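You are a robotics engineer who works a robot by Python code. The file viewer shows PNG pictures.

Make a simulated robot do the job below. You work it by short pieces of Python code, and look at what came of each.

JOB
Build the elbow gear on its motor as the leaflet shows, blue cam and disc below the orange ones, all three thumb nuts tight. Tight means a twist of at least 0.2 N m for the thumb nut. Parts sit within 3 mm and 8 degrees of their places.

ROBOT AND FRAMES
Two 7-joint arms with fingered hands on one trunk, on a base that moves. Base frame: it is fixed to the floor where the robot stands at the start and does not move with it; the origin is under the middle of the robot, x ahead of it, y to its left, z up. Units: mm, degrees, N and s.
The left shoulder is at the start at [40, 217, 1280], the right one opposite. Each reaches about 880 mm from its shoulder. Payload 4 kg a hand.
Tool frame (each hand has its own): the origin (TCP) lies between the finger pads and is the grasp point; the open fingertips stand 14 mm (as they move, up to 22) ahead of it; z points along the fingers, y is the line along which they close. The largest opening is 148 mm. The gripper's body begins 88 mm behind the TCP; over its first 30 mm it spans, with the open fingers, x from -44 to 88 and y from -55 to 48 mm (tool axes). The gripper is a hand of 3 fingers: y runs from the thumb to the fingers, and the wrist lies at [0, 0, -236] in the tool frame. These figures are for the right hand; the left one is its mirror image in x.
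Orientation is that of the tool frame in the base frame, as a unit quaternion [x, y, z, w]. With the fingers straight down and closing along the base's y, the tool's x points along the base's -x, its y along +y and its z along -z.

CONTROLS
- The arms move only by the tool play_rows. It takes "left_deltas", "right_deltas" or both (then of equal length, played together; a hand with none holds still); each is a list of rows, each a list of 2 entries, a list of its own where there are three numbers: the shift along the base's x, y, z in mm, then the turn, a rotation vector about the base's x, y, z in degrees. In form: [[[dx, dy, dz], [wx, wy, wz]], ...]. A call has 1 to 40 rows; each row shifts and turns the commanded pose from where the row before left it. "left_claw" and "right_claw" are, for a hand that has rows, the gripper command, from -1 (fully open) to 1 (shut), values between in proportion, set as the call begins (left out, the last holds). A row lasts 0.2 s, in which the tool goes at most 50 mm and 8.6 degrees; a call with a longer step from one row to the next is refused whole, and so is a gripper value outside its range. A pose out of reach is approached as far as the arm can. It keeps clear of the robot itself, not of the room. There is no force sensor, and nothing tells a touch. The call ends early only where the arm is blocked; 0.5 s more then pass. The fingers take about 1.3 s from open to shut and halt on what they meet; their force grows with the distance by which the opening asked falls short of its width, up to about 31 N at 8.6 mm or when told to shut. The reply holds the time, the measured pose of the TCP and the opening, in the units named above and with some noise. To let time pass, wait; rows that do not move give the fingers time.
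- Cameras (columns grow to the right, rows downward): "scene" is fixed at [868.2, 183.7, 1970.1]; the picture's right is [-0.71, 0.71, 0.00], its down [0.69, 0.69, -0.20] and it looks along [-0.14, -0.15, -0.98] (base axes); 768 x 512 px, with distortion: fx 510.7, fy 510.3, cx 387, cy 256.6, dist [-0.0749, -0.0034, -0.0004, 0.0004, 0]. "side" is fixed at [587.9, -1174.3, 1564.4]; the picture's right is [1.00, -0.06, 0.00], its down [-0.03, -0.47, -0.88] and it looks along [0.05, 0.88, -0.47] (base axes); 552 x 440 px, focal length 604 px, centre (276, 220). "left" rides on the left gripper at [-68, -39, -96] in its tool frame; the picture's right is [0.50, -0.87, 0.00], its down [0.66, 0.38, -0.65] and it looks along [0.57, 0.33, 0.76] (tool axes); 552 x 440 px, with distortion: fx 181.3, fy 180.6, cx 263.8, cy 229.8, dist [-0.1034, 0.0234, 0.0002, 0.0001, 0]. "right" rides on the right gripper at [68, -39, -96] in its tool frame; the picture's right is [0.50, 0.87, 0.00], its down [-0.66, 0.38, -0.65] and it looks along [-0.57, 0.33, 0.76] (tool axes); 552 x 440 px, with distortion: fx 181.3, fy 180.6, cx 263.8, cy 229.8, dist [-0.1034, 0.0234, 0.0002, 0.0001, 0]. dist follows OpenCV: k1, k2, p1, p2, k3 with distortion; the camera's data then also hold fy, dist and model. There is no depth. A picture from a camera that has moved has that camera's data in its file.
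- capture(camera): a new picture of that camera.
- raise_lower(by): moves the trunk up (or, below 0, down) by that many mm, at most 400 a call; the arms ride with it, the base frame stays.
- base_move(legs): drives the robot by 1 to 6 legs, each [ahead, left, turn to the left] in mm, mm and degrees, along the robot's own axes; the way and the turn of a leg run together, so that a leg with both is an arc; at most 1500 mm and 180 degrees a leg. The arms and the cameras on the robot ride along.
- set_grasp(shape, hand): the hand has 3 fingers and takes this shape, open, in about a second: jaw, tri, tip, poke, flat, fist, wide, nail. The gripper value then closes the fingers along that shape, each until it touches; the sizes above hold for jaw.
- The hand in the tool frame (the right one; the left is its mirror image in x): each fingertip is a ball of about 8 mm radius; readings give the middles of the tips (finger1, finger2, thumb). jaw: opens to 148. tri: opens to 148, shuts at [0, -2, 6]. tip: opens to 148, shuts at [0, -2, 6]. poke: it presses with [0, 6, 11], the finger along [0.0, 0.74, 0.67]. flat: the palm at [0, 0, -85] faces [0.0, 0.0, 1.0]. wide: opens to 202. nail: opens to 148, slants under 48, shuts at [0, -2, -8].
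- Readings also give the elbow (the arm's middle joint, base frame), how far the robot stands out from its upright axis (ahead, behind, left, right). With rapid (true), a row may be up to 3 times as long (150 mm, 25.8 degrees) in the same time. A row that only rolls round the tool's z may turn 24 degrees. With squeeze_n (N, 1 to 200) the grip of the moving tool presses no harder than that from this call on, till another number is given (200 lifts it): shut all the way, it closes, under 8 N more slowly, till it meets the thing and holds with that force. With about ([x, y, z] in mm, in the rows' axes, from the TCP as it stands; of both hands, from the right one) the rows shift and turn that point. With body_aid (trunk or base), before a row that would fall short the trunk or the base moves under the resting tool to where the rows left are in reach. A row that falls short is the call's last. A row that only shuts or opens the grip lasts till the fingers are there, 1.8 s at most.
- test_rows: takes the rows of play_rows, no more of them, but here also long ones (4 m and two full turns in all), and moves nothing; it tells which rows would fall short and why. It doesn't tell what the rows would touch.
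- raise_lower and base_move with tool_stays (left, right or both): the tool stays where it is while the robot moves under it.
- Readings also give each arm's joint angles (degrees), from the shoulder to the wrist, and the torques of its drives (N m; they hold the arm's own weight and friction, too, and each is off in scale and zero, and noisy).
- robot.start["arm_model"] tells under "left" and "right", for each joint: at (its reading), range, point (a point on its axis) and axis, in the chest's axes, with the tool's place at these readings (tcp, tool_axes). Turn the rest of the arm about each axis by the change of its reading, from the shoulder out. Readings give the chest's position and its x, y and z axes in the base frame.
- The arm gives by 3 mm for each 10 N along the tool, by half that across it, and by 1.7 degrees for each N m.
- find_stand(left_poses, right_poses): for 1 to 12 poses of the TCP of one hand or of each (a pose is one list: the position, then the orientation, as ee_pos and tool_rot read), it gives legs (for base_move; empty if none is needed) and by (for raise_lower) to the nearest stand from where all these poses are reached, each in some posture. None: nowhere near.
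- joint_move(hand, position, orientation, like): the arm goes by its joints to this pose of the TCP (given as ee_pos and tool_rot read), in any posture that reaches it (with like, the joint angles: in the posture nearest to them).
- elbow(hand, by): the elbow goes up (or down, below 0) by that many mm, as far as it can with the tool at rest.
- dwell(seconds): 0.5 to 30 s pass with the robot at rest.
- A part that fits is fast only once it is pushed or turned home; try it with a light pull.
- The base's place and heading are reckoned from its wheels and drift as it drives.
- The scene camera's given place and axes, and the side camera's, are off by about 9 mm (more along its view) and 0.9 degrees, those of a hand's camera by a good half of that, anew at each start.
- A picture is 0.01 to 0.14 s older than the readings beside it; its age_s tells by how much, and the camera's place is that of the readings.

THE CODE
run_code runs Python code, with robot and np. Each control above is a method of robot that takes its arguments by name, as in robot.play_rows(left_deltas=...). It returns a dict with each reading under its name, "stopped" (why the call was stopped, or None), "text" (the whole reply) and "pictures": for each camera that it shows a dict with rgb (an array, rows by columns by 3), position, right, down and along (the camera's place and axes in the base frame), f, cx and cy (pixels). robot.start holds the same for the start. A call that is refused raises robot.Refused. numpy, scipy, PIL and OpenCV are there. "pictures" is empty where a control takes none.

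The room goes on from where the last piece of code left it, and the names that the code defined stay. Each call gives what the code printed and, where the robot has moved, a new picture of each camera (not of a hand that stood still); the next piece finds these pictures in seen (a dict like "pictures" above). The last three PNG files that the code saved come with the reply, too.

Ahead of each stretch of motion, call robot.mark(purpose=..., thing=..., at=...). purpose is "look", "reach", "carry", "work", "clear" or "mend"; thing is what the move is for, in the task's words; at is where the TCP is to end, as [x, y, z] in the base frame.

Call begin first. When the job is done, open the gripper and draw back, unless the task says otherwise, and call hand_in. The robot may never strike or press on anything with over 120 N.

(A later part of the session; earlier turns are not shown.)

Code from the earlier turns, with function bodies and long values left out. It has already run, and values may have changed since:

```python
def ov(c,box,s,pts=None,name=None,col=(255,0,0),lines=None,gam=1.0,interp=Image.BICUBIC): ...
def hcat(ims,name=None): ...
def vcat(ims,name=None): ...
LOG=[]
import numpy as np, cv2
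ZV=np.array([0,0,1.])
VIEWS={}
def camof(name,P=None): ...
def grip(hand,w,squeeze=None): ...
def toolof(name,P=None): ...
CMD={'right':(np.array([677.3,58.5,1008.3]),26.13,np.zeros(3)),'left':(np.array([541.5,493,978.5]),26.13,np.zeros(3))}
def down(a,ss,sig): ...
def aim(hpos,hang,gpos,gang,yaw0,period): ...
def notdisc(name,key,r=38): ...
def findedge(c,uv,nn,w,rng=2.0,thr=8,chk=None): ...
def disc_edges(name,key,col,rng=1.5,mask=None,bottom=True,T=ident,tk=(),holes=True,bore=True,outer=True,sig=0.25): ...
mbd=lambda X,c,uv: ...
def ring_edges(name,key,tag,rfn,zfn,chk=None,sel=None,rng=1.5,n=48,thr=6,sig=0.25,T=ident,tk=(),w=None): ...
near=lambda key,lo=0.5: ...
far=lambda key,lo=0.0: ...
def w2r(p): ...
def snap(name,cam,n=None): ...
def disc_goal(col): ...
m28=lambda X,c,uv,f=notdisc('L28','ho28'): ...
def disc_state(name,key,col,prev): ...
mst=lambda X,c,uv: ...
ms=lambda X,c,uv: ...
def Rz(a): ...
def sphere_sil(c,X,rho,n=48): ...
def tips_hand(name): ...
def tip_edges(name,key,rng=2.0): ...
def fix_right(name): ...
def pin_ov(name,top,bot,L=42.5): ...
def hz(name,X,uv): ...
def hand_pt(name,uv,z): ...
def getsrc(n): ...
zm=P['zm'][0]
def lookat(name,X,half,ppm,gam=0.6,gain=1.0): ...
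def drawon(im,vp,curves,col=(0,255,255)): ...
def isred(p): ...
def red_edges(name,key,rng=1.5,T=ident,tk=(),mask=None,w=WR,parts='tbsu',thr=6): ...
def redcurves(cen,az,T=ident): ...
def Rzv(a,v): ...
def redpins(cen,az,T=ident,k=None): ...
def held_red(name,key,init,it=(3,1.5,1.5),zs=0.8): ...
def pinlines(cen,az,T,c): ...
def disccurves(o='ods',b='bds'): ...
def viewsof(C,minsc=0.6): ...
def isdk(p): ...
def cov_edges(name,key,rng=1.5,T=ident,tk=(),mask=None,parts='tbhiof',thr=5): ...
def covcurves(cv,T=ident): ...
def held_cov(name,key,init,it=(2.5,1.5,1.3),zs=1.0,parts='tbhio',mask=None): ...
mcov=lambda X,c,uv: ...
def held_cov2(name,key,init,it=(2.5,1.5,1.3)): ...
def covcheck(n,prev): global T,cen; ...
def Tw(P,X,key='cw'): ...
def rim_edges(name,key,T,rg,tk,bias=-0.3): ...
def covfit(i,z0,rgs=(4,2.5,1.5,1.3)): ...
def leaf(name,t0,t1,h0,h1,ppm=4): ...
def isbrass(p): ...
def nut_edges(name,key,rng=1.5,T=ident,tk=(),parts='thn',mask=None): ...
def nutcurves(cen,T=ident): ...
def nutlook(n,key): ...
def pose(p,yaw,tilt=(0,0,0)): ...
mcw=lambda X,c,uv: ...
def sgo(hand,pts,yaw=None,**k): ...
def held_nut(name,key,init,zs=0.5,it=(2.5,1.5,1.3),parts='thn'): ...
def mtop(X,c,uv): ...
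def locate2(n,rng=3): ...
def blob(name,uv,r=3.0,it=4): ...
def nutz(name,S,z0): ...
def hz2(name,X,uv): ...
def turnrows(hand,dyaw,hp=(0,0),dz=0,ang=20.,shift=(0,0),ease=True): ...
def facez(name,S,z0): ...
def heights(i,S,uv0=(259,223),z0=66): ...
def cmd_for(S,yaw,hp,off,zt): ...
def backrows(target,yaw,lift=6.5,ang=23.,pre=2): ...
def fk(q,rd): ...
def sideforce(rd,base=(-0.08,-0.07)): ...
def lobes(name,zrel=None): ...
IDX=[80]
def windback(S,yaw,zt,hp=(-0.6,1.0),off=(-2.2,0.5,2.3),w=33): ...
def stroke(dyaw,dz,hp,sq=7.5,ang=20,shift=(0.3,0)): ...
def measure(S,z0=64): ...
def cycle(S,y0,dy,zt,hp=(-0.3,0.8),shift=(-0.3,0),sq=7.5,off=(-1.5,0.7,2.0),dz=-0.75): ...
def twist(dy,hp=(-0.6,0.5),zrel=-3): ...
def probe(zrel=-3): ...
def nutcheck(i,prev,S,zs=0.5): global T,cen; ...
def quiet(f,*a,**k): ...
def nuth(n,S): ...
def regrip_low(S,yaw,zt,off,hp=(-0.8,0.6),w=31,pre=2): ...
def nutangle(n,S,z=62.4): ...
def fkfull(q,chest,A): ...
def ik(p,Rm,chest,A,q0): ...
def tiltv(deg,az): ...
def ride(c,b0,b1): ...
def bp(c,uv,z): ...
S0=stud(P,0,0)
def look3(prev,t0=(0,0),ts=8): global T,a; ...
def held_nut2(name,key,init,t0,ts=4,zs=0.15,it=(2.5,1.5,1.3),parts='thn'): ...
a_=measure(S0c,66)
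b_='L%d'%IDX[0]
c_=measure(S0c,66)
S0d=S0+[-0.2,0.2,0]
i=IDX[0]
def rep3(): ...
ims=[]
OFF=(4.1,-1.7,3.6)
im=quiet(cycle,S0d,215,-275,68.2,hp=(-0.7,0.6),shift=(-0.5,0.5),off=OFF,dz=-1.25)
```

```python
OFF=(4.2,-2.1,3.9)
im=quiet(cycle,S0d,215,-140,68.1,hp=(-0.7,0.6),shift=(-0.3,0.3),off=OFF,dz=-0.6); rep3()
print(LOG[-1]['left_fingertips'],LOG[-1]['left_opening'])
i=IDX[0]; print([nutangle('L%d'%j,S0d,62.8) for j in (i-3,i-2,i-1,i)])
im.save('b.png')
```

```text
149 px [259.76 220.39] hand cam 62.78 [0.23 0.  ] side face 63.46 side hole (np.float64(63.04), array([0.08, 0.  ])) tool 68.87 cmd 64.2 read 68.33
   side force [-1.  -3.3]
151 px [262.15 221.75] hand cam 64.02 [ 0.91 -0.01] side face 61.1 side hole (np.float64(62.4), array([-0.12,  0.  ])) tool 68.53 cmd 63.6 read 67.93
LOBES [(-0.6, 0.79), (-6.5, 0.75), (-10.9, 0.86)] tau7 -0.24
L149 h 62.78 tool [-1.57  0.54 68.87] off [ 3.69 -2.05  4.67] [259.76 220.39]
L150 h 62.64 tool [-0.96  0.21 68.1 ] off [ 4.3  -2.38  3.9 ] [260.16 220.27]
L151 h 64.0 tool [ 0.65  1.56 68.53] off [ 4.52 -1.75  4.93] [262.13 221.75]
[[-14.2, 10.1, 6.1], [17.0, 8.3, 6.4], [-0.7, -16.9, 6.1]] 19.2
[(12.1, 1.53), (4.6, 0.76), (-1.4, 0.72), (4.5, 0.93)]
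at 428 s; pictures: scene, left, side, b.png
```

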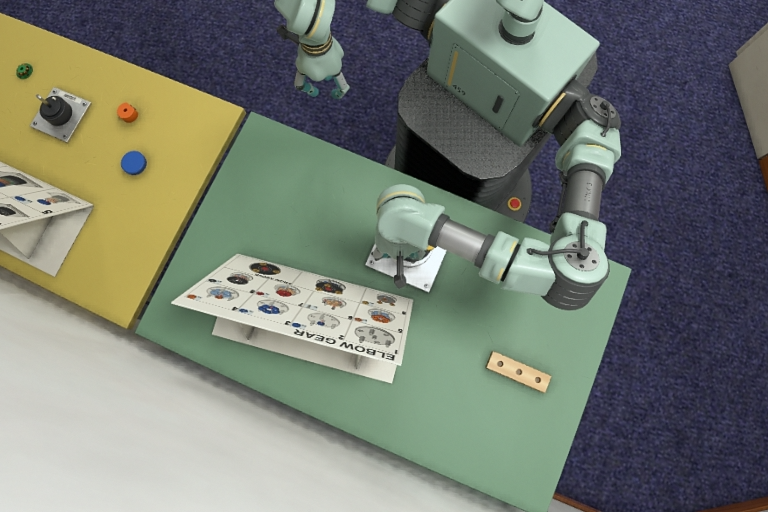

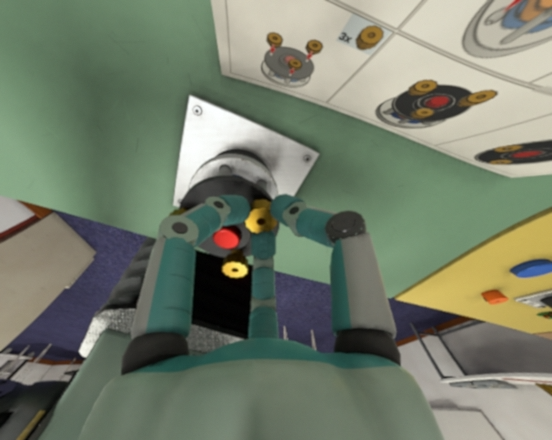

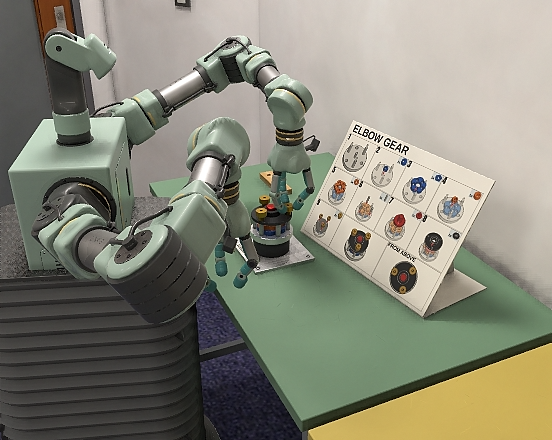

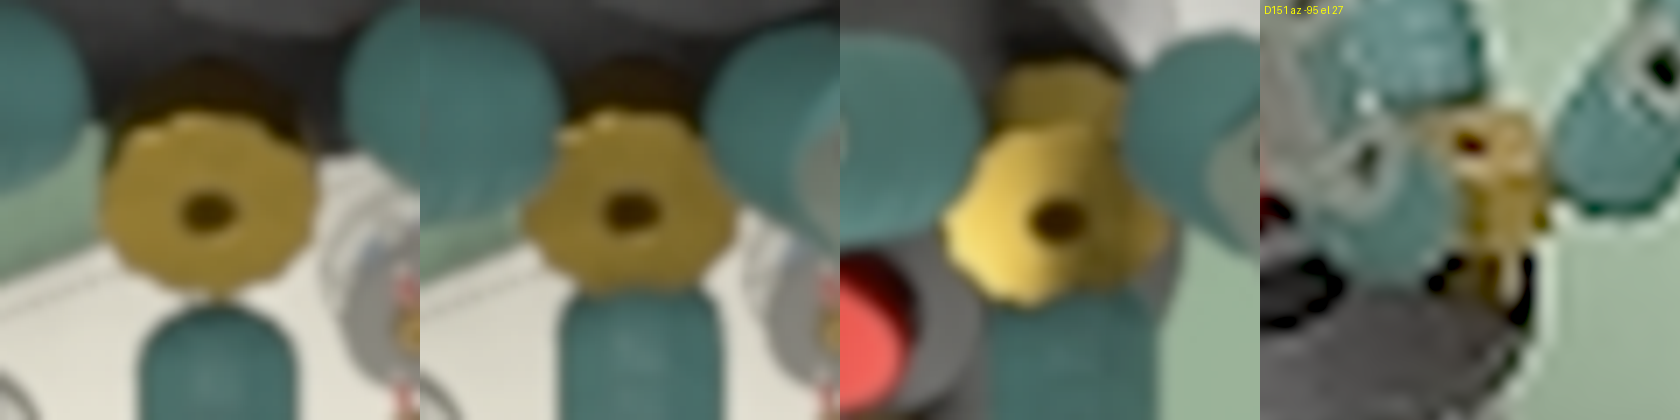

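```python
r=regrip_low(S0d,91,62.0,(4.3,-2.0,4.3))
m0=measure(S0d,62.4)
p,R=toolof(m0); print('tool',(p-S0d-zm*ZV).round(2),'nut in hand',Rzv(-91,(S0d-p)[:2]).round(2),'angle',nutangle(m0,S0d),LOG[-1]['left_joint torques'])
hcat([ov(camof(m0),(200,165,320,285),7,gam=0.7),lookat('D'+m0[1:],S0d+(zm+52)*ZV,42,10,0.6)[0]]).save('b.png')
```

```text
stopped None t 430.5 base [236.8, -61.8, 3.5] chest [244.7, -63.7, 1069.1]
left [686.1  46.9 942.8] yaw,ty,tx [91.46  0.09  0.4 ] open 29.5 elbow [573.2, 302.6, 1209.5]
   q [114.9, 25.0, -103.4, 105.5, -99.4, 99.0, 44.0] tau [18.9, -0.63, 6.2, -3.32, 0.01, 0.02, -0.06] tips [[-20.5, 12.6, 5.9], [19.8, 10.3, 6.3], [0.0, -22.9, 6.0]]
   rows 4 cmd [681.55  49.15 939.27] 91 meas-cmd [ 4.55 -2.25  3.53]
L152 tool from camera [684.88  42.41 945.04] [91.18  0.03  0.31] (reckoned)-cmd [ 4.28 -3.8   5.77]
L152 tool [685.36  44.82 943.31] [90.96 -0.06  0.34] -cmd [ 4.75 -1.39  4.04] sd [0.15 0.11 0.11]
152 px [260.11 227.28] hand cam 63.48 [ 0.06 -0.  ] side face 62.18 side hole (np.float64(62.62), array([0.13, 0.  ])) tool 61.74 cmd 57.7 read 61.23
tool [ 1.05  1.42 61.74] nut in hand [-1.4   1.07  0.  ] angle (6.3, 2.27) [18.9, -0.63, 6.2, -3.32, 0.01, 0.02, -0.06]
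at 431 s; pictures: scene, left, side, b.png
```

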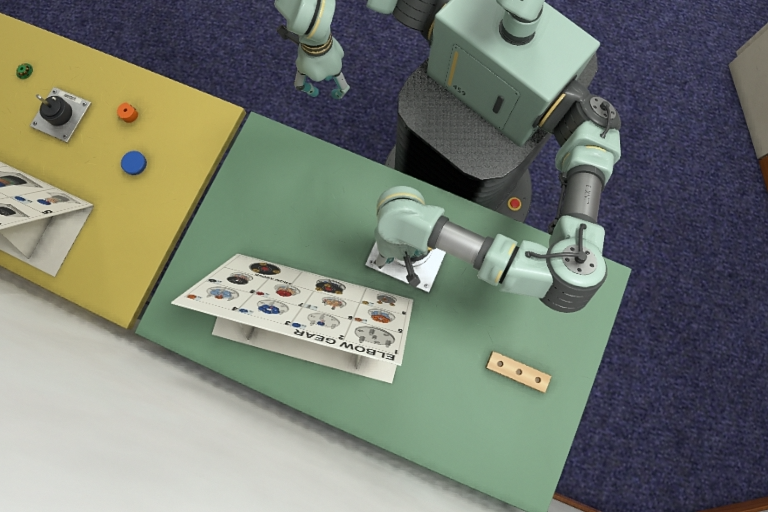

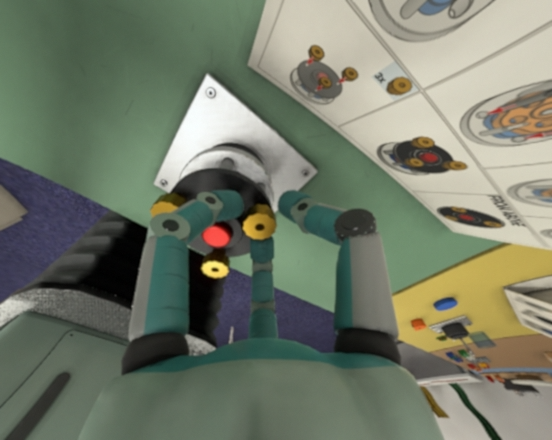

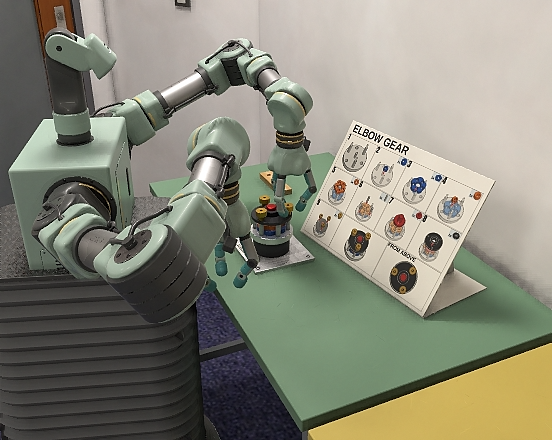

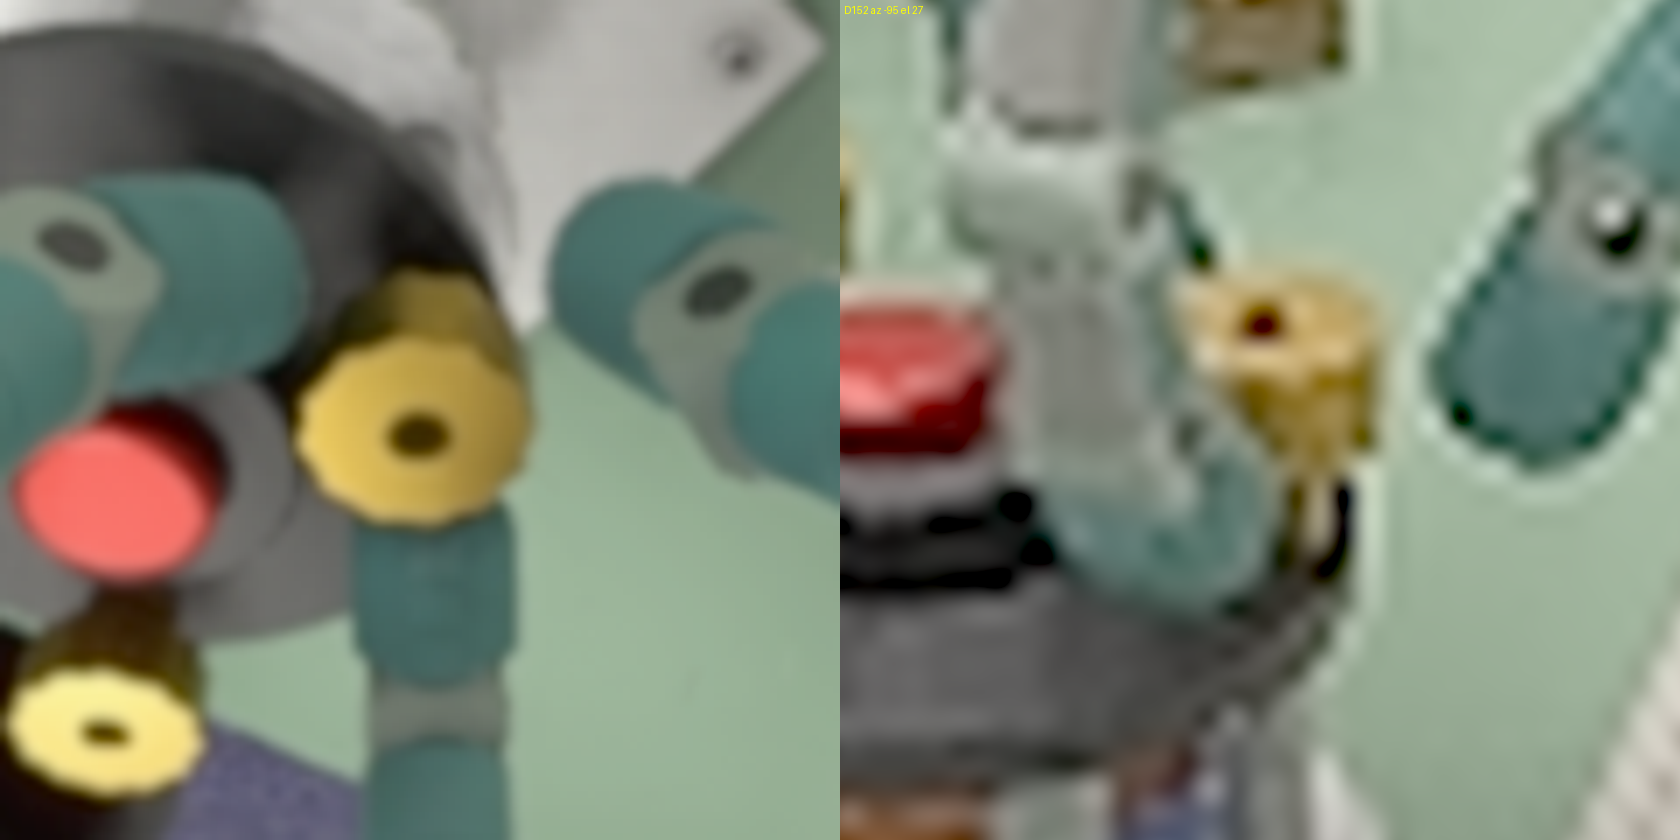

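```python
robot.mark(purpose='work',thing='thumb nut',at=[float(v) for v in CMD['left'][0]])
r=grip('left',13,28)
m1=quiet(probe,0.5); print('closed: angle',nutangle(m1,S0d))
m2=twist(-30,(-0.6,0.6),0.5); print('angle',nutangle(m2,S0d),LOG[-1]['left_fingertips'],LOG[-1]['left_opening'])
hcat([ov(camof(m),(225,192,295,262),8,gam=0.7) for m in (m0,m1,m2)]).save('b.png')
```

```text
stopped None t 431.7 base [236.8, -61.8, 3.5] chest [245.0, -63.5, 1069.1]
left [686.3  47.  942.4] yaw,ty,tx [91.54  0.25  0.4 ] open 21.9 elbow [574.0, 300.3, 1207.8]
   q [114.9, 25.0, -103.4, 105.5, -99.4, 99.0, 44.1] tau [19.98, -0.07, 7.58, -3.29, -0.04, -0.2, -0.11] tips [[-14.8, 8.1, 5.3], [16.8, 9.7, 4.9], [0.6, -14.8, 5.1]]
   rows 1 cmd [681.55  49.15 939.27] 91 meas-cmd [ 4.75 -2.15  3.13]
>> L153 tau7 -0.11 yaw lag 0.05 read 0.54 lobes 5.5 2.84 nut angle 6.6 tool z 60.6 F [-0.1  0.8]
closed: angle (6.7, 3.16)
stopped None t 433.2 base [236.8, -61.8, 3.5] chest [244.9, -63.5, 1068.7]
left [686.1  45.3 941.9] yaw,ty,tx [61.69 -0.02  0.41] open 21.9 elbow [570.2, 302.3, 1212.0]
   q [115.6, 24.9, -104.4, 105.7, -98.5, 97.6, 14.8] tau [20.28, -0.01, 7.64, -2.69, 0.28, -0.04, -0.26] tips [[-13.6, 11.7, 5.7], [16.9, 7.4, 4.8], [-0.2, -14.1, 3.9]]
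   rows 5 cmd [681.78  48.78 939.27] 61 meas-cmd [ 4.32 -3.48  2.63]
L154 tool from camera [684.62  43.09 942.58] [61.41  0.07  0.28] (reckoned)-cmd [ 3.79 -2.74  3.3 ]
L154 tool [686.4   44.41 942.52] [61.34 -0.11  0.26] -cmd [ 5.57 -1.42  3.25] sd [0.15 0.13 0.1 ]
>> L154 tau7 -0.26 yaw lag 0.34 read 0.69 lobes -6.6 1.49 nut angle -5.3 tool z 61.0 F [1.2 1.1]
angle (-5.5, 2.07) [[-13.6, 11.7, 5.7], [16.9, 7.4, 4.8], [-0.2, -14.1, 3.9]] 21.9
at 433 s; pictures: scene, left, side, b.png
```

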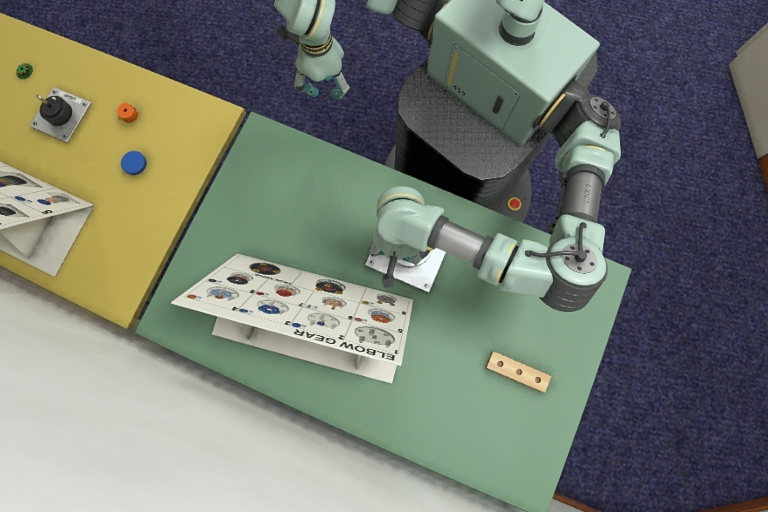

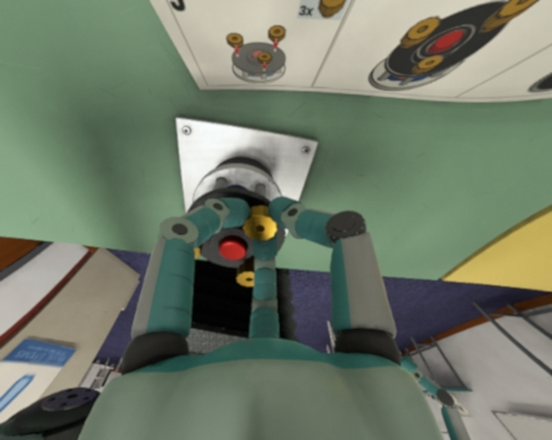

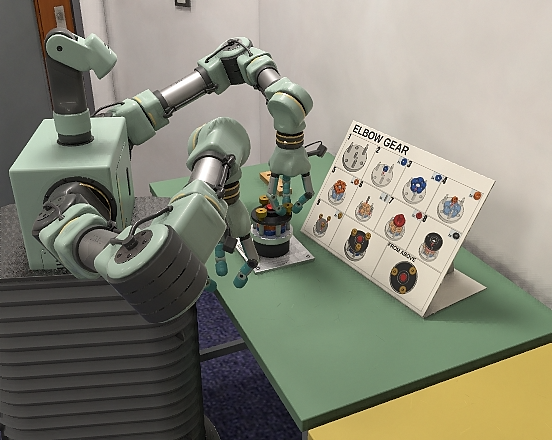

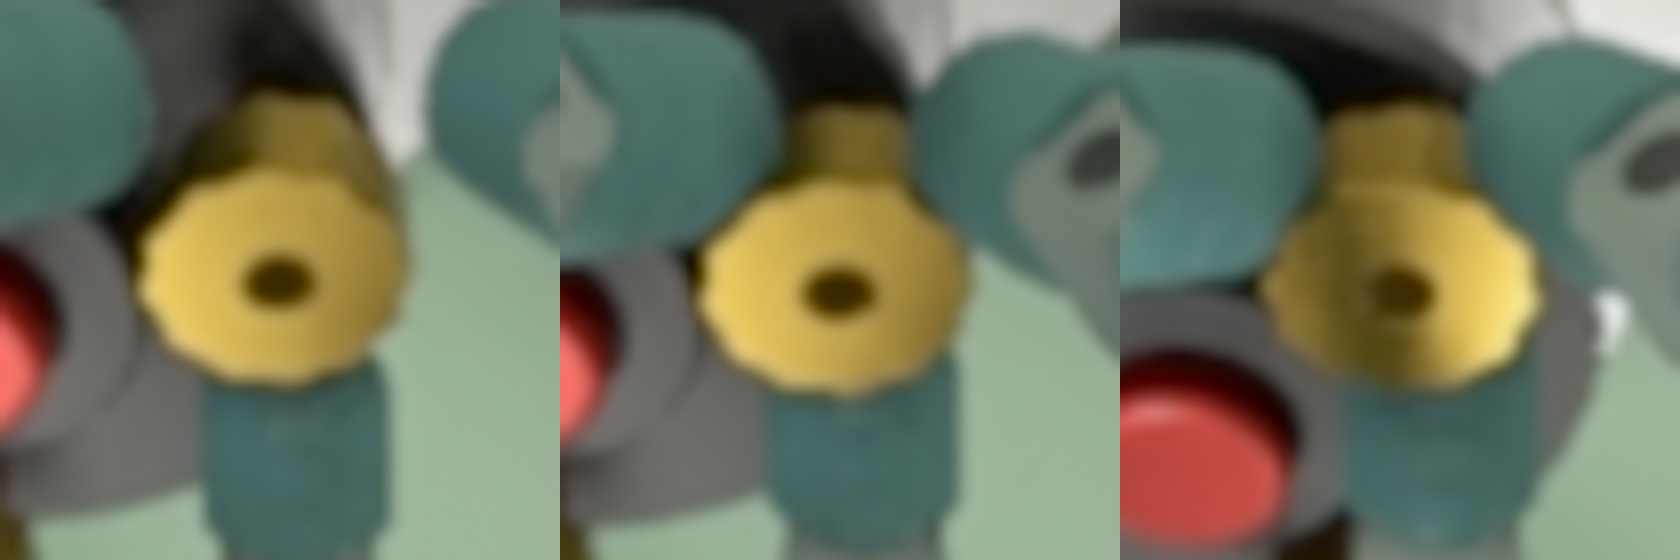

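```python
def hold(s=0.5,S=None):
    r=robot.dwell(seconds=s); LOG.append(r)
    m=quiet(probe,0.5); print('   angle',nutangle(m,S),r['left_fingertips'],r['left_opening'],r['left_joint torques']); return m
m3=hold(0.5,S0d)
hcat([ov(camof(m),(215,192,295,272),8,gam=0.7) for m in (m2,m3)]).save('b.png')
```

```text
Traceback (most recent call last):
  File "code193", line 4, in hold
    m=quiet(probe,0.5); print('   angle',nutangle(m,S),r['left_fingertips'],r['left_opening'],r['left_joint torques']); return m
  File "code155", line 5, in quiet
    with contextlib.redirect_stdout(s): out=f(*a,**k)
                                            ~^^^^^^^^
  File "code148", line 5, in probe
    IDX[0]+=1; n='L%d'%IDX[0]; snap(n,'left'); p,R=locate2(n); r=LOG[-1]; lb=lobes(n,zrel); yw=ypr(R)[0]
                                                   ~~~~~~~^^^
  File "code132", line 13, in locate2
    p,R=toolof(n); print(n,'tool',p,ypr(R),'-cmd',w2r(p)-VIEWS[n]['read']['cmd']['left'][0],'sd',B.sd['v_'+n][:3]); return p,R
                                                         ~~~~~~~~~~~~~~~~^^^^^^^
KeyError: 'cmd'
at 434 s; pictures: scene, side
```

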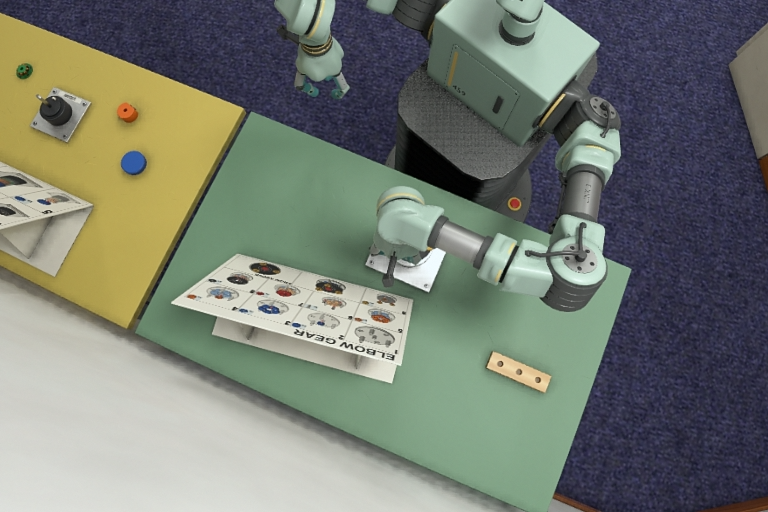

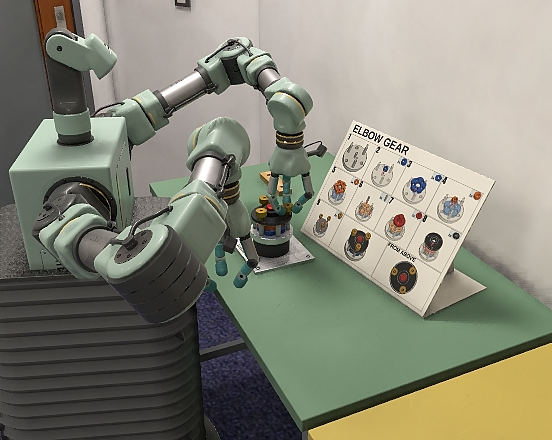

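```python
LOG[-1]['cmd']=LOG[-2]['cmd']
def hold(s=0.5,S=None):
    r=robot.dwell(seconds=s); r['cmd']=LOG[-1]['cmd']; LOG.append(r)
    m=quiet(probe,0.5); print('   angle',nutangle(m,S),r['left_fingertips'],r['left_opening'],r['left_joint torques']); return m
m3=quiet(probe,0.5); r=LOG[-1]; print('   angle',nutangle(m3,S0d),r['left_fingertips'],r['left_opening'],r['left_joint torques'],r['clock'])
hcat([ov(camof(m),(215,192,295,272),8,gam=0.7) for m in (m2,m3)]).save('b.png')
```

```text
>> L156 tau7 -0.21 yaw lag 0.41 read 0.85 lobes -9.4 1.6 nut angle -8.0 tool z 61.0 F [0.8 0.1]
   angle (-8.0, 2.12) [[-12.8, 10.2, 4.4], [15.8, 9.8, 5.0], [-0.2, -14.1, 3.9]] 21.9 [20.05, -0.42, 7.44, -3.02, 0.1, 0.04, -0.21] 433.7
at 434 s; pictures: b.png
```

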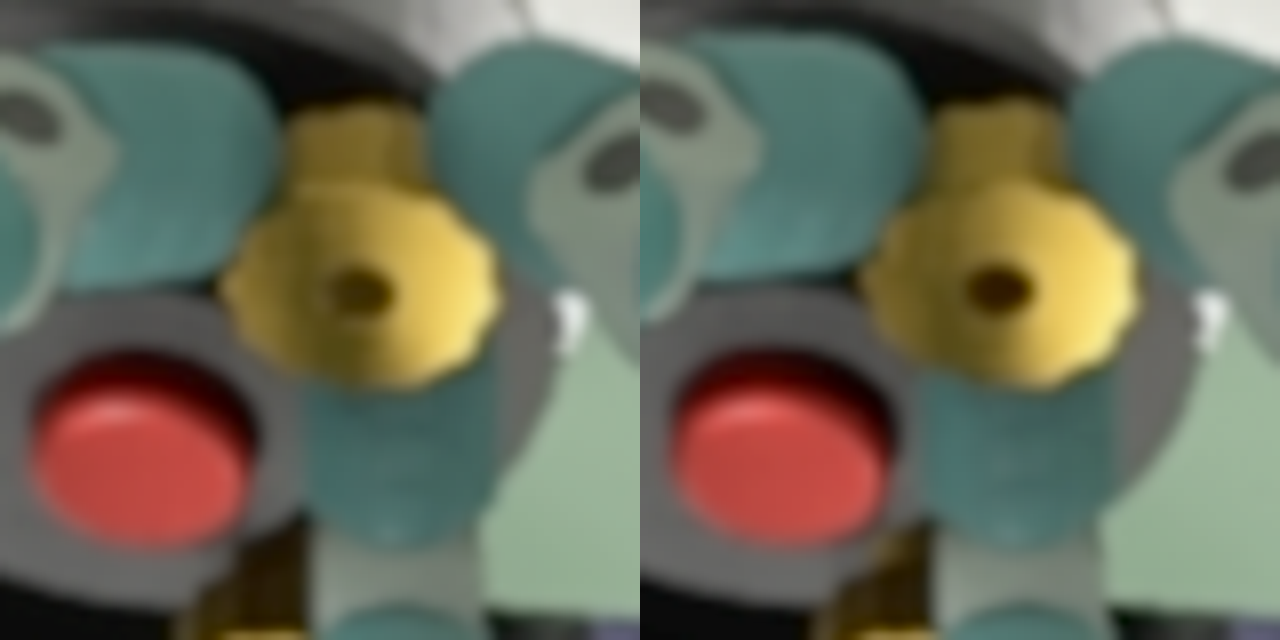

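```python
r=regrip_low(S0d+[0.4,0.6,0],95,62.2,(4.75,-1.4,4.0),w=30,pre=0)
m4=quiet(probe,0.5); p,R=toolof(m4); print('open: angle',nutangle(m4,S0d),'tool',(p-S0d-zm*ZV).round(2),blob(m4,(260,227),7))
robot.mark(purpose='work',thing='thumb nut',at=[float(v) for v in CMD['left'][0]])
r=grip('left',13,28)
m5=quiet(probe,0.5); print('closed: angle',nutangle(m5,S0d))
m6=twist(-36,(-0.6,0.6),0.5); print('angle',nutangle(m6,S0d),LOG[-1]['left_fingertips'],LOG[-1]['left_opening'])
hcat([ov(camof(m),(220,192,295,267),8,gam=0.7) for m in (m4,m5,m6)]).save('b.png')
```

```text
stopped None t 435.3 base [236.8, -61.8, 3.5] chest [245.0, -64.2, 1068.5]
left [685.1  47.6 943.3] yaw,ty,tx [95.27  0.26  0.39] open 29.2 elbow [571.7, 299.5, 1212.1]
   q [115.5, 24.9, -104.0, 105.5, -98.6, 98.5, 47.8] tau [19.43, 0.12, 6.26, -3.35, -0.02, 0.02, -0.14] tips [[-19.3, 11.7, 6.5], [20.4, 12.4, 5.7], [-0.5, -23.3, 7.0]]
   rows 5 cmd [681.44  49.2  939.77] 95 meas-cmd [ 3.66 -1.6   3.53]
>> L157 tau7 -0.14 yaw lag -0.14 read 0.27 lobes 10.4 2.3 nut angle -14.7 tool z 62.2 F [ 0.3 -0.3]
open: angle (-14.6, 2.29) tool [ 0.27  1.54 62.17] [260.91 226.45]
stopped None t 436.4 base [236.8, -61.8, 3.5] chest [244.9, -64.2, 1068.5]
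left [685.8  47.2 943.1] yaw,ty,tx [95.1   0.35  0.47] open 21.0 elbow [571.5, 301.6, 1209.1]
   q [115.4, 24.9, -104.0, 105.5, -98.7, 98.5, 47.7] tau [19.38, 0.55, 6.58, -3.32, -0.34, -0.06, -0.09] tips [[-15.9, 8.1, 5.5], [16.0, 9.9, 6.5], [-0.2, -15.9, 5.7]]
   rows 1 cmd [681.44  49.2  939.77] 95 meas-cmd [ 4.36 -2.    3.33]
>> L158 tau7 -0.09 yaw lag -0.27 read 0.1 lobes 10.6 2.48 nut angle -14.7 tool z 61.7 F [-0.8 -1. ]
closed: angle (-14.5, 2.51)
stopped None t 438.2 base [236.8, -61.8, 3.5] chest [245.3, -63.3, 1069.3]
left [685.   47.4 942.5] yaw,ty,tx [59.75  0.11  0.2 ] open 20.8 elbow [571.1, 303.3, 1217.2]
   q [116.2, 24.8, -105.2, 105.5, -97.6, 97.0, 12.4] tau [19.88, -1.37, 7.65, -2.83, 0.23, -0.25, -0.32] tips [[-9.4, 12.1, 4.1], [18.8, 4.2, 5.4], [-0.2, -15.9, 5.7]]
   rows 6 cmd [681.72  48.75 939.77] 59 meas-cmd [ 3.28 -1.35  2.73]
L159 tool from camera [684.9   42.45 944.39] [59.43  0.14  0.11] (reckoned)-cmd [ 4.14 -3.36  4.62]
L159 tool [686.4   45.71 943.28] [59.29  0.04  0.13] -cmd [ 5.63 -0.09  3.51] sd [0.15 0.13 0.1 ]
>> L159 tau7 -0.32 yaw lag 0.29 read 0.75 lobes 10.6 0.91 nut angle 9.9 tool z 61.7 F [0.7 2. ]
angle (8.1, 1.2) [[-9.4, 12.1, 4.1], [18.8, 4.2, 5.4], [-0.2, -15.9, 5.7]] 20.8
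at 438 s; pictures: scene, side, b.png
```

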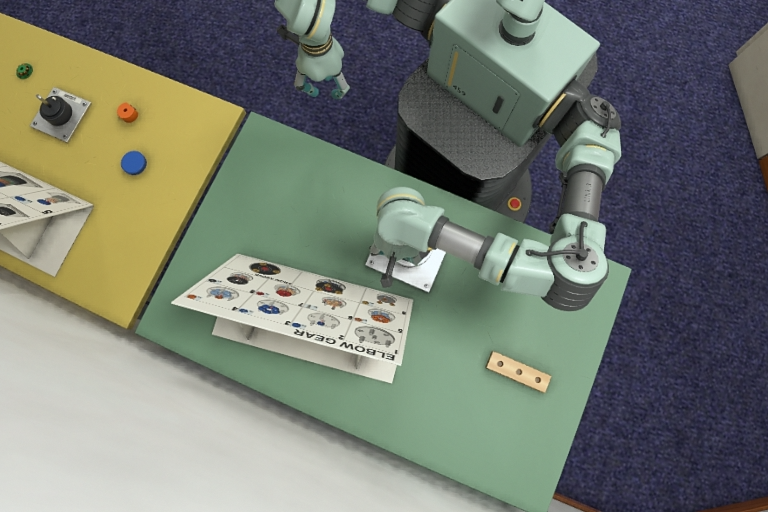

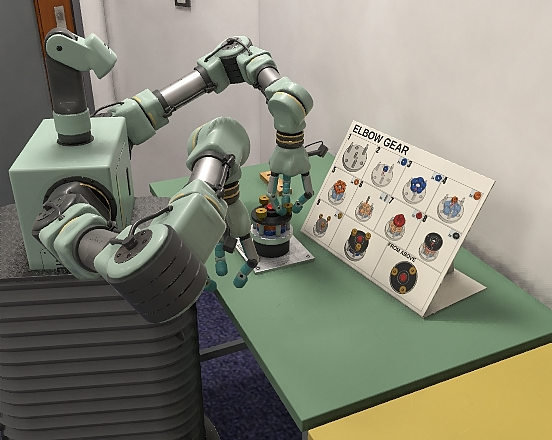

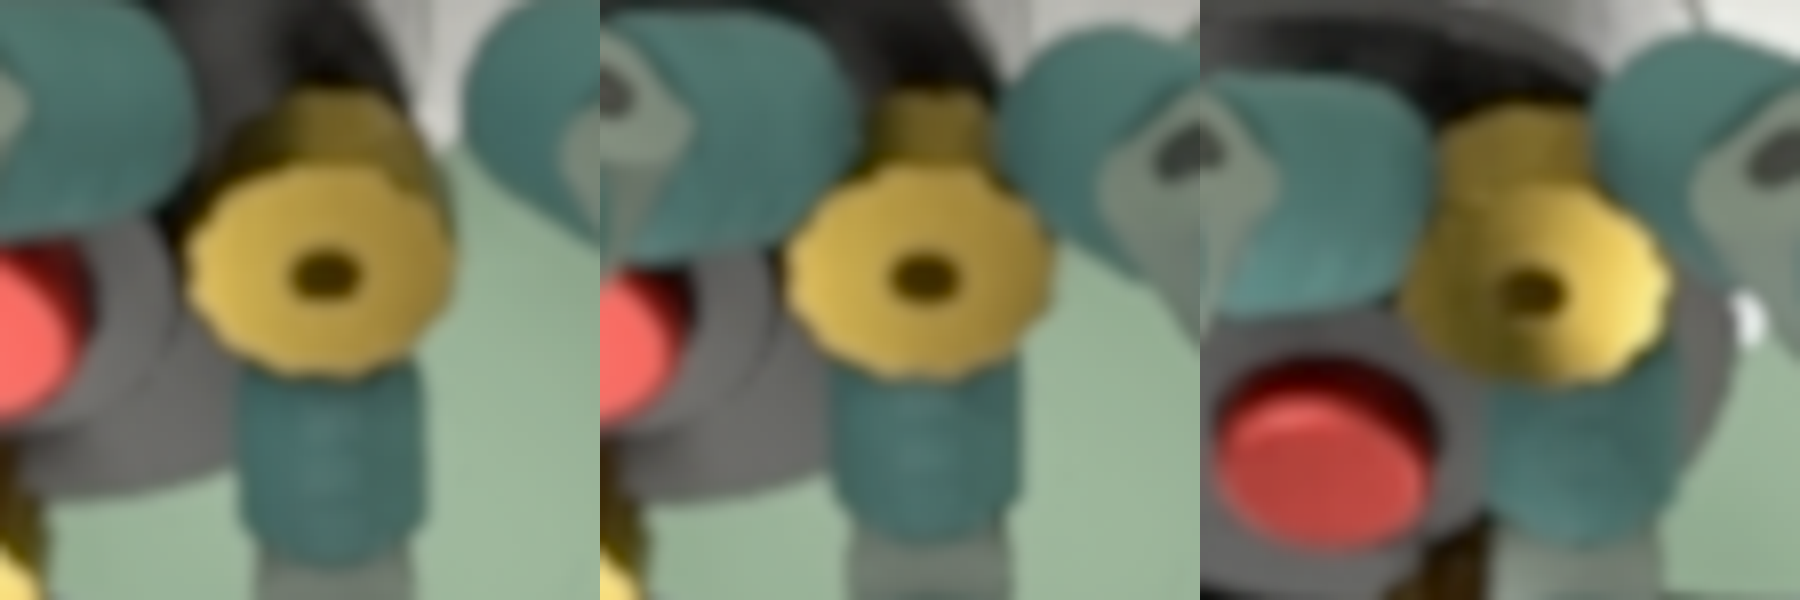

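```python
m7=hold(0.5,S0d)
hcat([ov(camof(m),(210,192,300,272),8,gam=0.7) for m in (m6,m7)]).save('b.png')
```

```text
>> L160 tau7 -0.37 yaw lag 0.39 read 0.75 lobes 6.0 0.36 nut angle 5.4 tool z 61.8 F [0.3 1.4]
   angle (2.4, 0.81) [[-11.0, 10.7, 4.6], [18.2, 6.2, 4.8], [-0.2, -15.9, 5.7]] 20.9 [19.74, -1.39, 7.46, -3.12, 0.09, -0.23, -0.37]
at 439 s; pictures: scene, side, b.png
```

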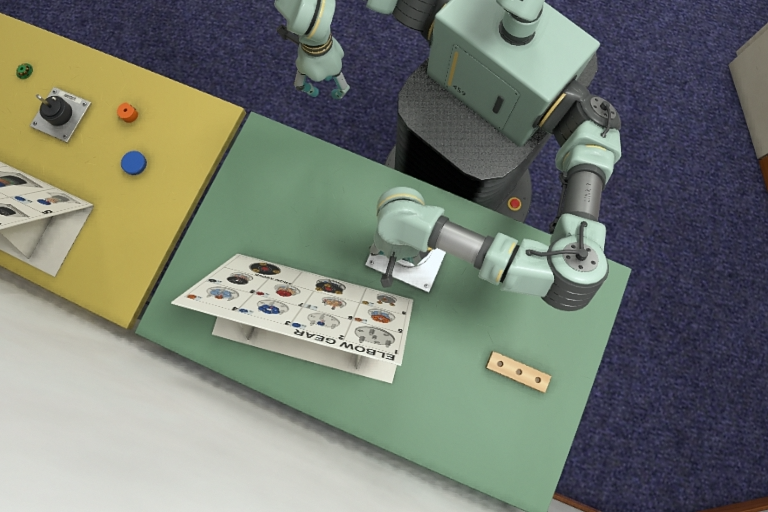

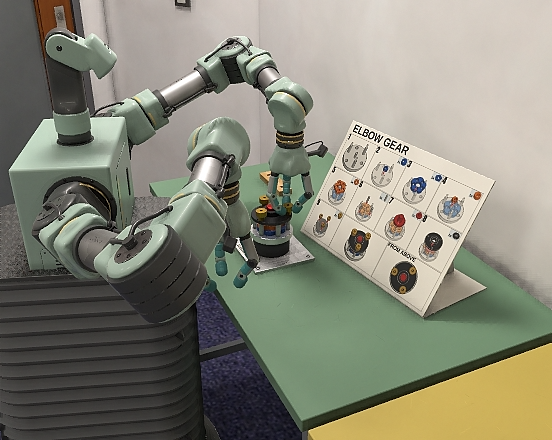

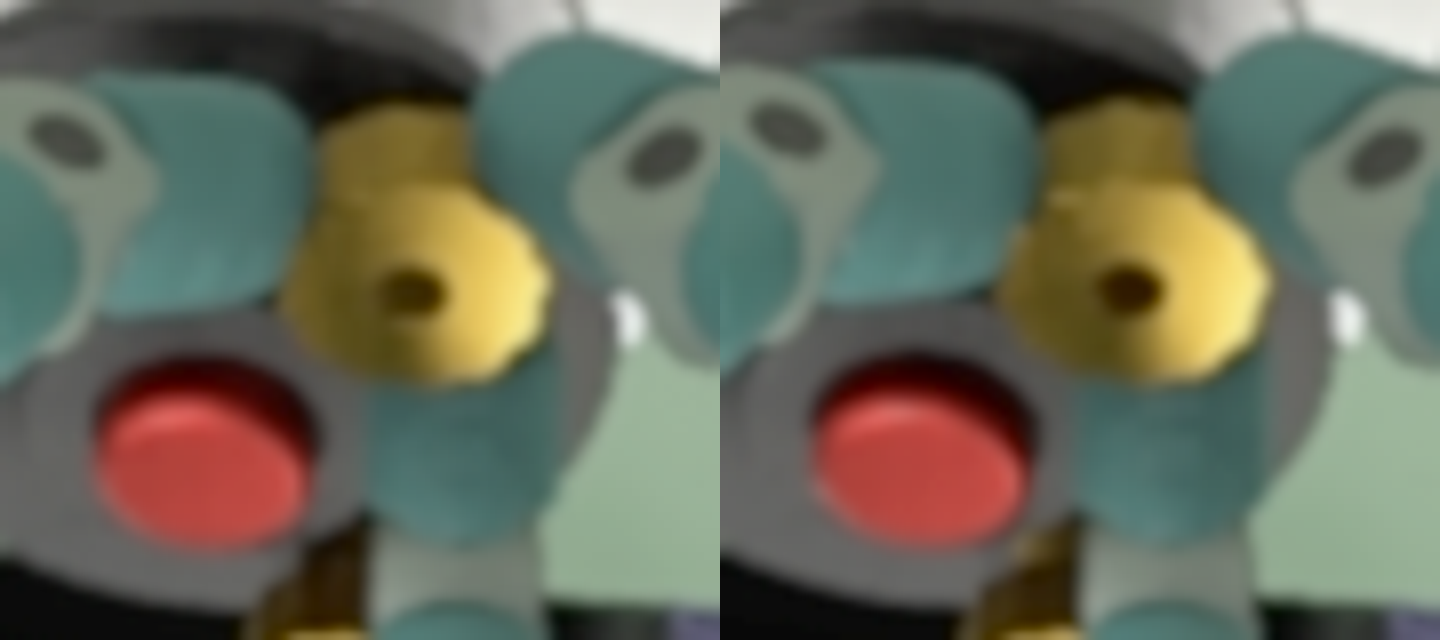

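```python
m8=hold(0.5,S0d)
hcat([ov(camof(m),(210,192,300,272),8,gam=0.7) for m in (m7,m8)]).save('b.png')
```

```text
>> L161 tau7 -0.44 yaw lag 0.53 read 1.0 lobes 6.4 1.07 nut angle 5.9 tool z 61.8 F [-0.4  1.7]
   angle (3.5, 1.28) [[-12.1, 11.2, 3.7], [16.9, 5.9, 4.7], [-0.2, -15.9, 5.7]] 20.9 [19.87, -1.29, 7.57, -3.16, -0.04, -0.36, -0.44]
at 439 s; pictures: scene, side, b.png
```

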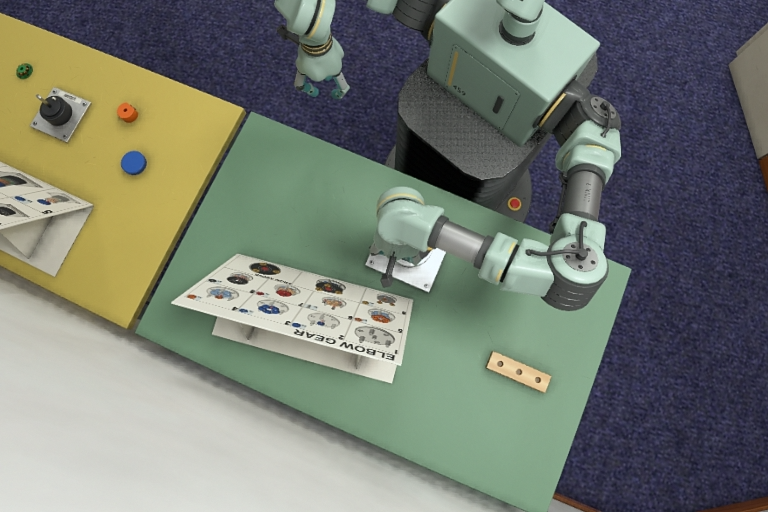

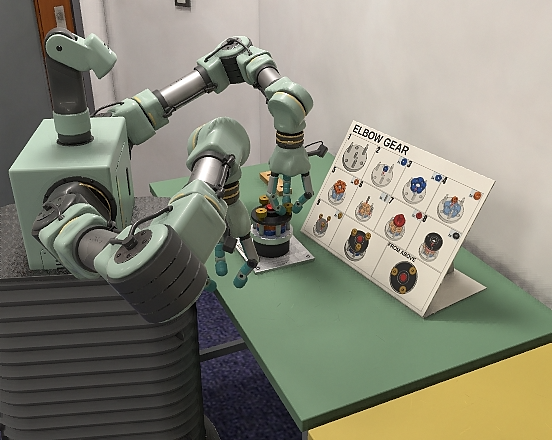

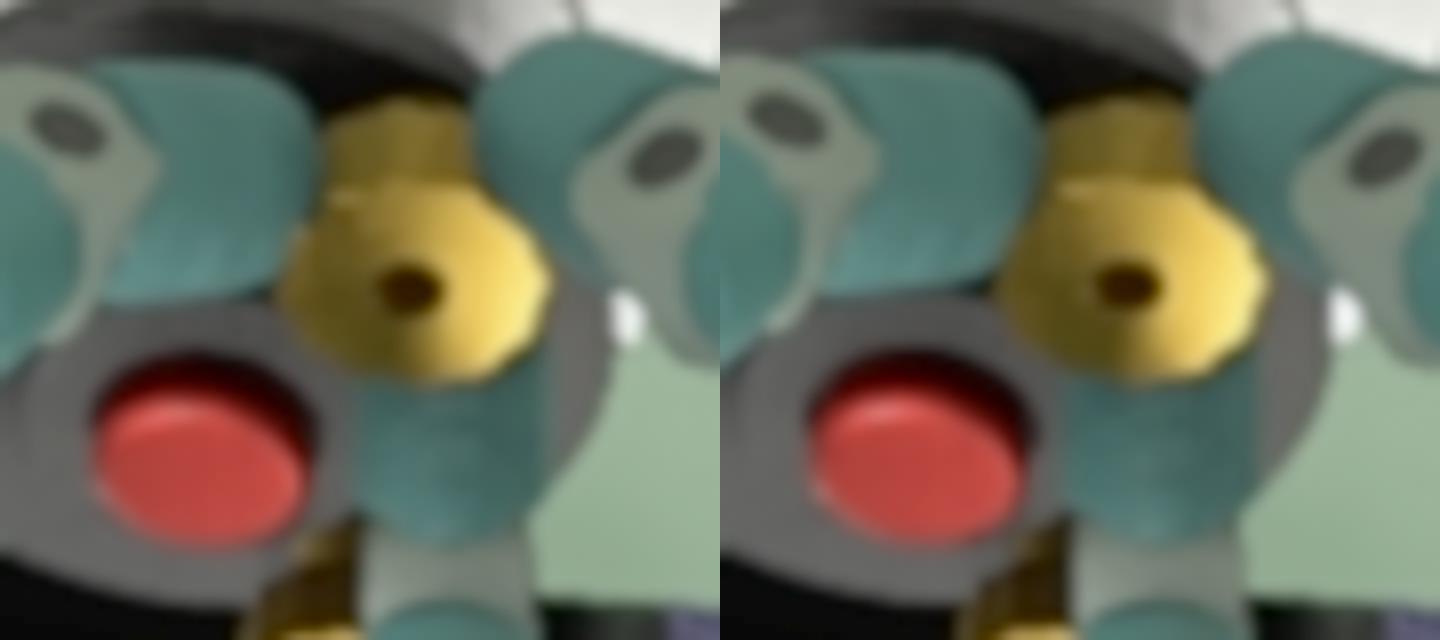

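```python
for j,r in enumerate(LOG):
    if 'left_joint torques' in r and 255<r['clock']<352:
        p=np.array(r['left_ee_pos']); 
        print(j,r['clock'],p.round(0),'yaw',round(float(r['cmd']['left'][1]),0) if 'cmd' in r else None,'open',r['left_opening'],'tau7',r['left_joint torques'][6],r['left_fingertips'])
```

```text
98 255.9 [624.  21. 948.] yaw -22.0 open 30.9 tau7 -0.04 [[-19.8, 12.1, 5.9], [20.2, 10.9, 5.6], [0.6, -23.2, 6.3]]
99 257.2 [624.  22. 947.] yaw -22.0 open 21.8 tau7 -0.07 [[-15.3, 7.7, 4.3], [15.3, 9.6, 6.0], [0.3, -18.0, 5.3]]
100 258.4 [623.  21. 946.] yaw -40.0 open 21.7 tau7 -0.22 [[-12.0, 10.7, 4.7], [17.4, 5.8, 5.0], [0.6, -16.8, 5.9]]
101 259.7 [622.  22. 946.] yaw -58.0 open 21.3 tau7 -0.41 [[-12.9, 13.0, 4.5], [15.0, 3.8, 4.5], [0.6, -16.8, 5.9]]
102 261.9 [622.  21. 968.] yaw -50.0 open 31.9 tau7 -0.06 [[-21.6, 12.1, 5.8], [21.0, 12.3, 6.0], [0.4, -24.6, 6.3]]
103 267.6 [481. 324. 852.] yaw 82.0 open 39.3 tau7 -0.04 [[-24.1, 13.5, 6.8], [23.7, 14.3, 6.4], [0.2, -28.3, 6.4]]
104 268.5 [478. 323. 845.] yaw 82.0 open 39.3 tau7 -0.05 [[-24.1, 13.5, 6.8], [23.7, 14.3, 6.4], [0.2, -28.3, 6.4]]
105 269.9 [478. 323. 845.] yaw 82.0 open 20.2 tau7 -0.08 [[-16.7, 9.4, 5.9], [15.3, 9.3, 6.4], [-0.2, -16.5, 5.9]]
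106 275.2 [631.  88. 959.] yaw 222.0 open 20.6 tau7 -0.07 [[-16.3, 10.0, 5.1], [15.3, 9.3, 6.4], [-0.2, -16.5, 5.9]]
107 276.8 [633.  87. 950.] yaw 222.0 open 20.8 tau7 -0.13 [[-16.3, 10.0, 5.1], [14.6, 8.2, 5.8], [0.0, -17.8, 5.7]]
108 280.5 [632.  86. 949.] yaw -60.0 open 18.7 tau7 -0.14 [[-16.3, 9.6, 6.9], [14.7, 8.5, 6.2], [0.2, -16.9, 5.8]]
109 285.9 [631.  88. 952.] yaw 222.0 open 32.4 tau7 -0.08 [[-20.9, 11.8, 5.9], [22.8, 12.4, 6.2], [0.1, -24.9, 6.6]]
110 287.3 [631.  88. 951.] yaw 222.0 open 20.4 tau7 -0.09 [[-15.9, 8.4, 6.1], [16.3, 9.1, 5.2], [-0.4, -15.7, 4.8]]
111 291.0 [630.  87. 951.] yaw -60.0 open 19.5 tau7 -0.13 [[-17.0, 8.3, 5.4], [16.1, 9.1, 6.2], [0.4, -15.5, 6.4]]
112 295.9 [632.  88. 951.] yaw 222.0 open 32.4 tau7 -0.06 [[-20.9, 12.3, 5.8], [21.3, 11.8, 6.4], [-0.4, -23.7, 6.3]]
113 297.2 [632.  88. 951.] yaw 222.0 open 19.1 tau7 -0.11 [[-17.3, 9.2, 6.3], [17.1, 8.2, 6.5], [0.0, -15.4, 6.1]]
114 301.1 [630.  86. 951.] yaw -60.0 open 19.9 tau7 -0.13 [[-17.3, 9.2, 6.3], [15.6, 9.2, 5.8], [0.0, -15.4, 6.1]]
115 305.8 [631.  88. 951.] yaw 222.0 open 32.8 tau7 -0.09 [[-21.3, 12.1, 5.6], [21.4, 12.7, 5.7], [-0.7, -24.3, 5.3]]
116 306.9 [631.  87. 951.] yaw 222.0 open 19.6 tau7 -0.06 [[-17.1, 8.8, 6.0], [17.0, 8.2, 6.0], [0.2, -16.0, 6.0]]
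117 310.7 [631.  86. 950.] yaw -60.0 open 19.9 tau7 -0.17 [[-17.1, 8.8, 6.0], [15.1, 8.6, 6.3], [-0.3, -16.4, 5.2]]
118 315.4 [631.  87. 951.] yaw 222.0 open 33.6 tau7 -0.05 [[-20.4, 12.3, 6.4], [21.8, 11.7, 6.1], [-0.2, -23.5, 6.0]]
119 316.6 [630.  87. 950.] yaw 222.0 open 21.3 tau7 -0.06 [[-16.0, 9.0, 5.9], [16.7, 8.4, 6.3], [-0.3, -15.7, 4.9]]
120 320.4 [631.  85. 949.] yaw -60.0 open 21.3 tau7 -0.15 [[-17.2, 9.2, 6.0], [15.7, 8.7, 4.9], [-0.3, -15.7, 4.9]]
121 325.1 [632.  87. 952.] yaw 222.0 open 34.1 tau7 -0.1 [[-21.8, 12.0, 6.2], [20.7, 11.6, 6.3], [-0.4, -24.3, 6.0]]
122 326.4 [632.  87. 951.] yaw 222.0 open 21.4 tau7 -0.07 [[-15.7, 9.6, 4.6], [16.8, 10.5, 6.2], [-0.2, -15.4, 5.1]]
123 330.2 [631.  86. 956.] yaw -60.0 open 17.6 tau7 -0.31 [[-8.1, 14.8, 3.9], [15.4, 1.8, 3.8], [-0.6, -10.1, 2.9]]
124 332.9 [632.  87. 948.] yaw -22.0 open 31.6 tau7 -0.06 [[-20.2, 11.3, 6.2], [21.2, 13.0, 6.0], [-0.1, -23.3, 5.7]]
125 333.7 [633.  87. 946.] yaw -22.0 open 31.6 tau7 -0.13 [[-20.2, 11.3, 6.2], [21.2, 13.0, 6.0], [-0.1, -23.3, 5.7]]
126 335.8 [633.  84. 946.] yaw -22.0 open 20.9 tau7 -0.08 [[-15.2, 7.7, 4.9], [14.6, 8.3, 5.3], [-0.5, -15.7, 4.9]]
127 337.6 [631.  85. 946.] yaw -58.0 open 20.2 tau7 -0.25 [[-12.4, 14.2, 4.7], [16.3, 2.7, 4.2], [-0.5, -15.7, 4.9]]
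128 340.6 [629.  81. 953.] yaw -70.0 open 5.0 tau7 -0.11 [[-13.2, -1.2, 6.2], [-4.0, 2.2, -0.6], [-0.6, -12.8, 6.1]]
129 344.5 [632.  86. 944.] yaw -31.0 open 32.5 tau7 -0.05 [[-19.6, 12.4, 6.4], [19.6, 11.6, 6.1], [0.9, -24.1, 6.1]]
130 346.3 [632.  87. 943.] yaw -31.0 open 21.2 tau7 -0.1 [[-15.0, 8.9, 5.4], [14.0, 8.8, 5.4], [0.4, -16.9, 5.2]]
131 347.8 [631.  87. 943.] yaw -61.0 open 20.7 tau7 -0.19 [[-10.9, 13.9, 4.6], [16.1, 3.1, 5.3], [-0.3, -15.7, 4.2]]
132 350.7 [625.  80. 946.] yaw -61.0 open 0.0 tau7 -0.17 [[-10.3, -13.5, -1.1], [-12.0, -0.7, -5.7], [0.2, -8.3, 4.3]]
at 439 s; pictures: none, as the robot has not moved
```

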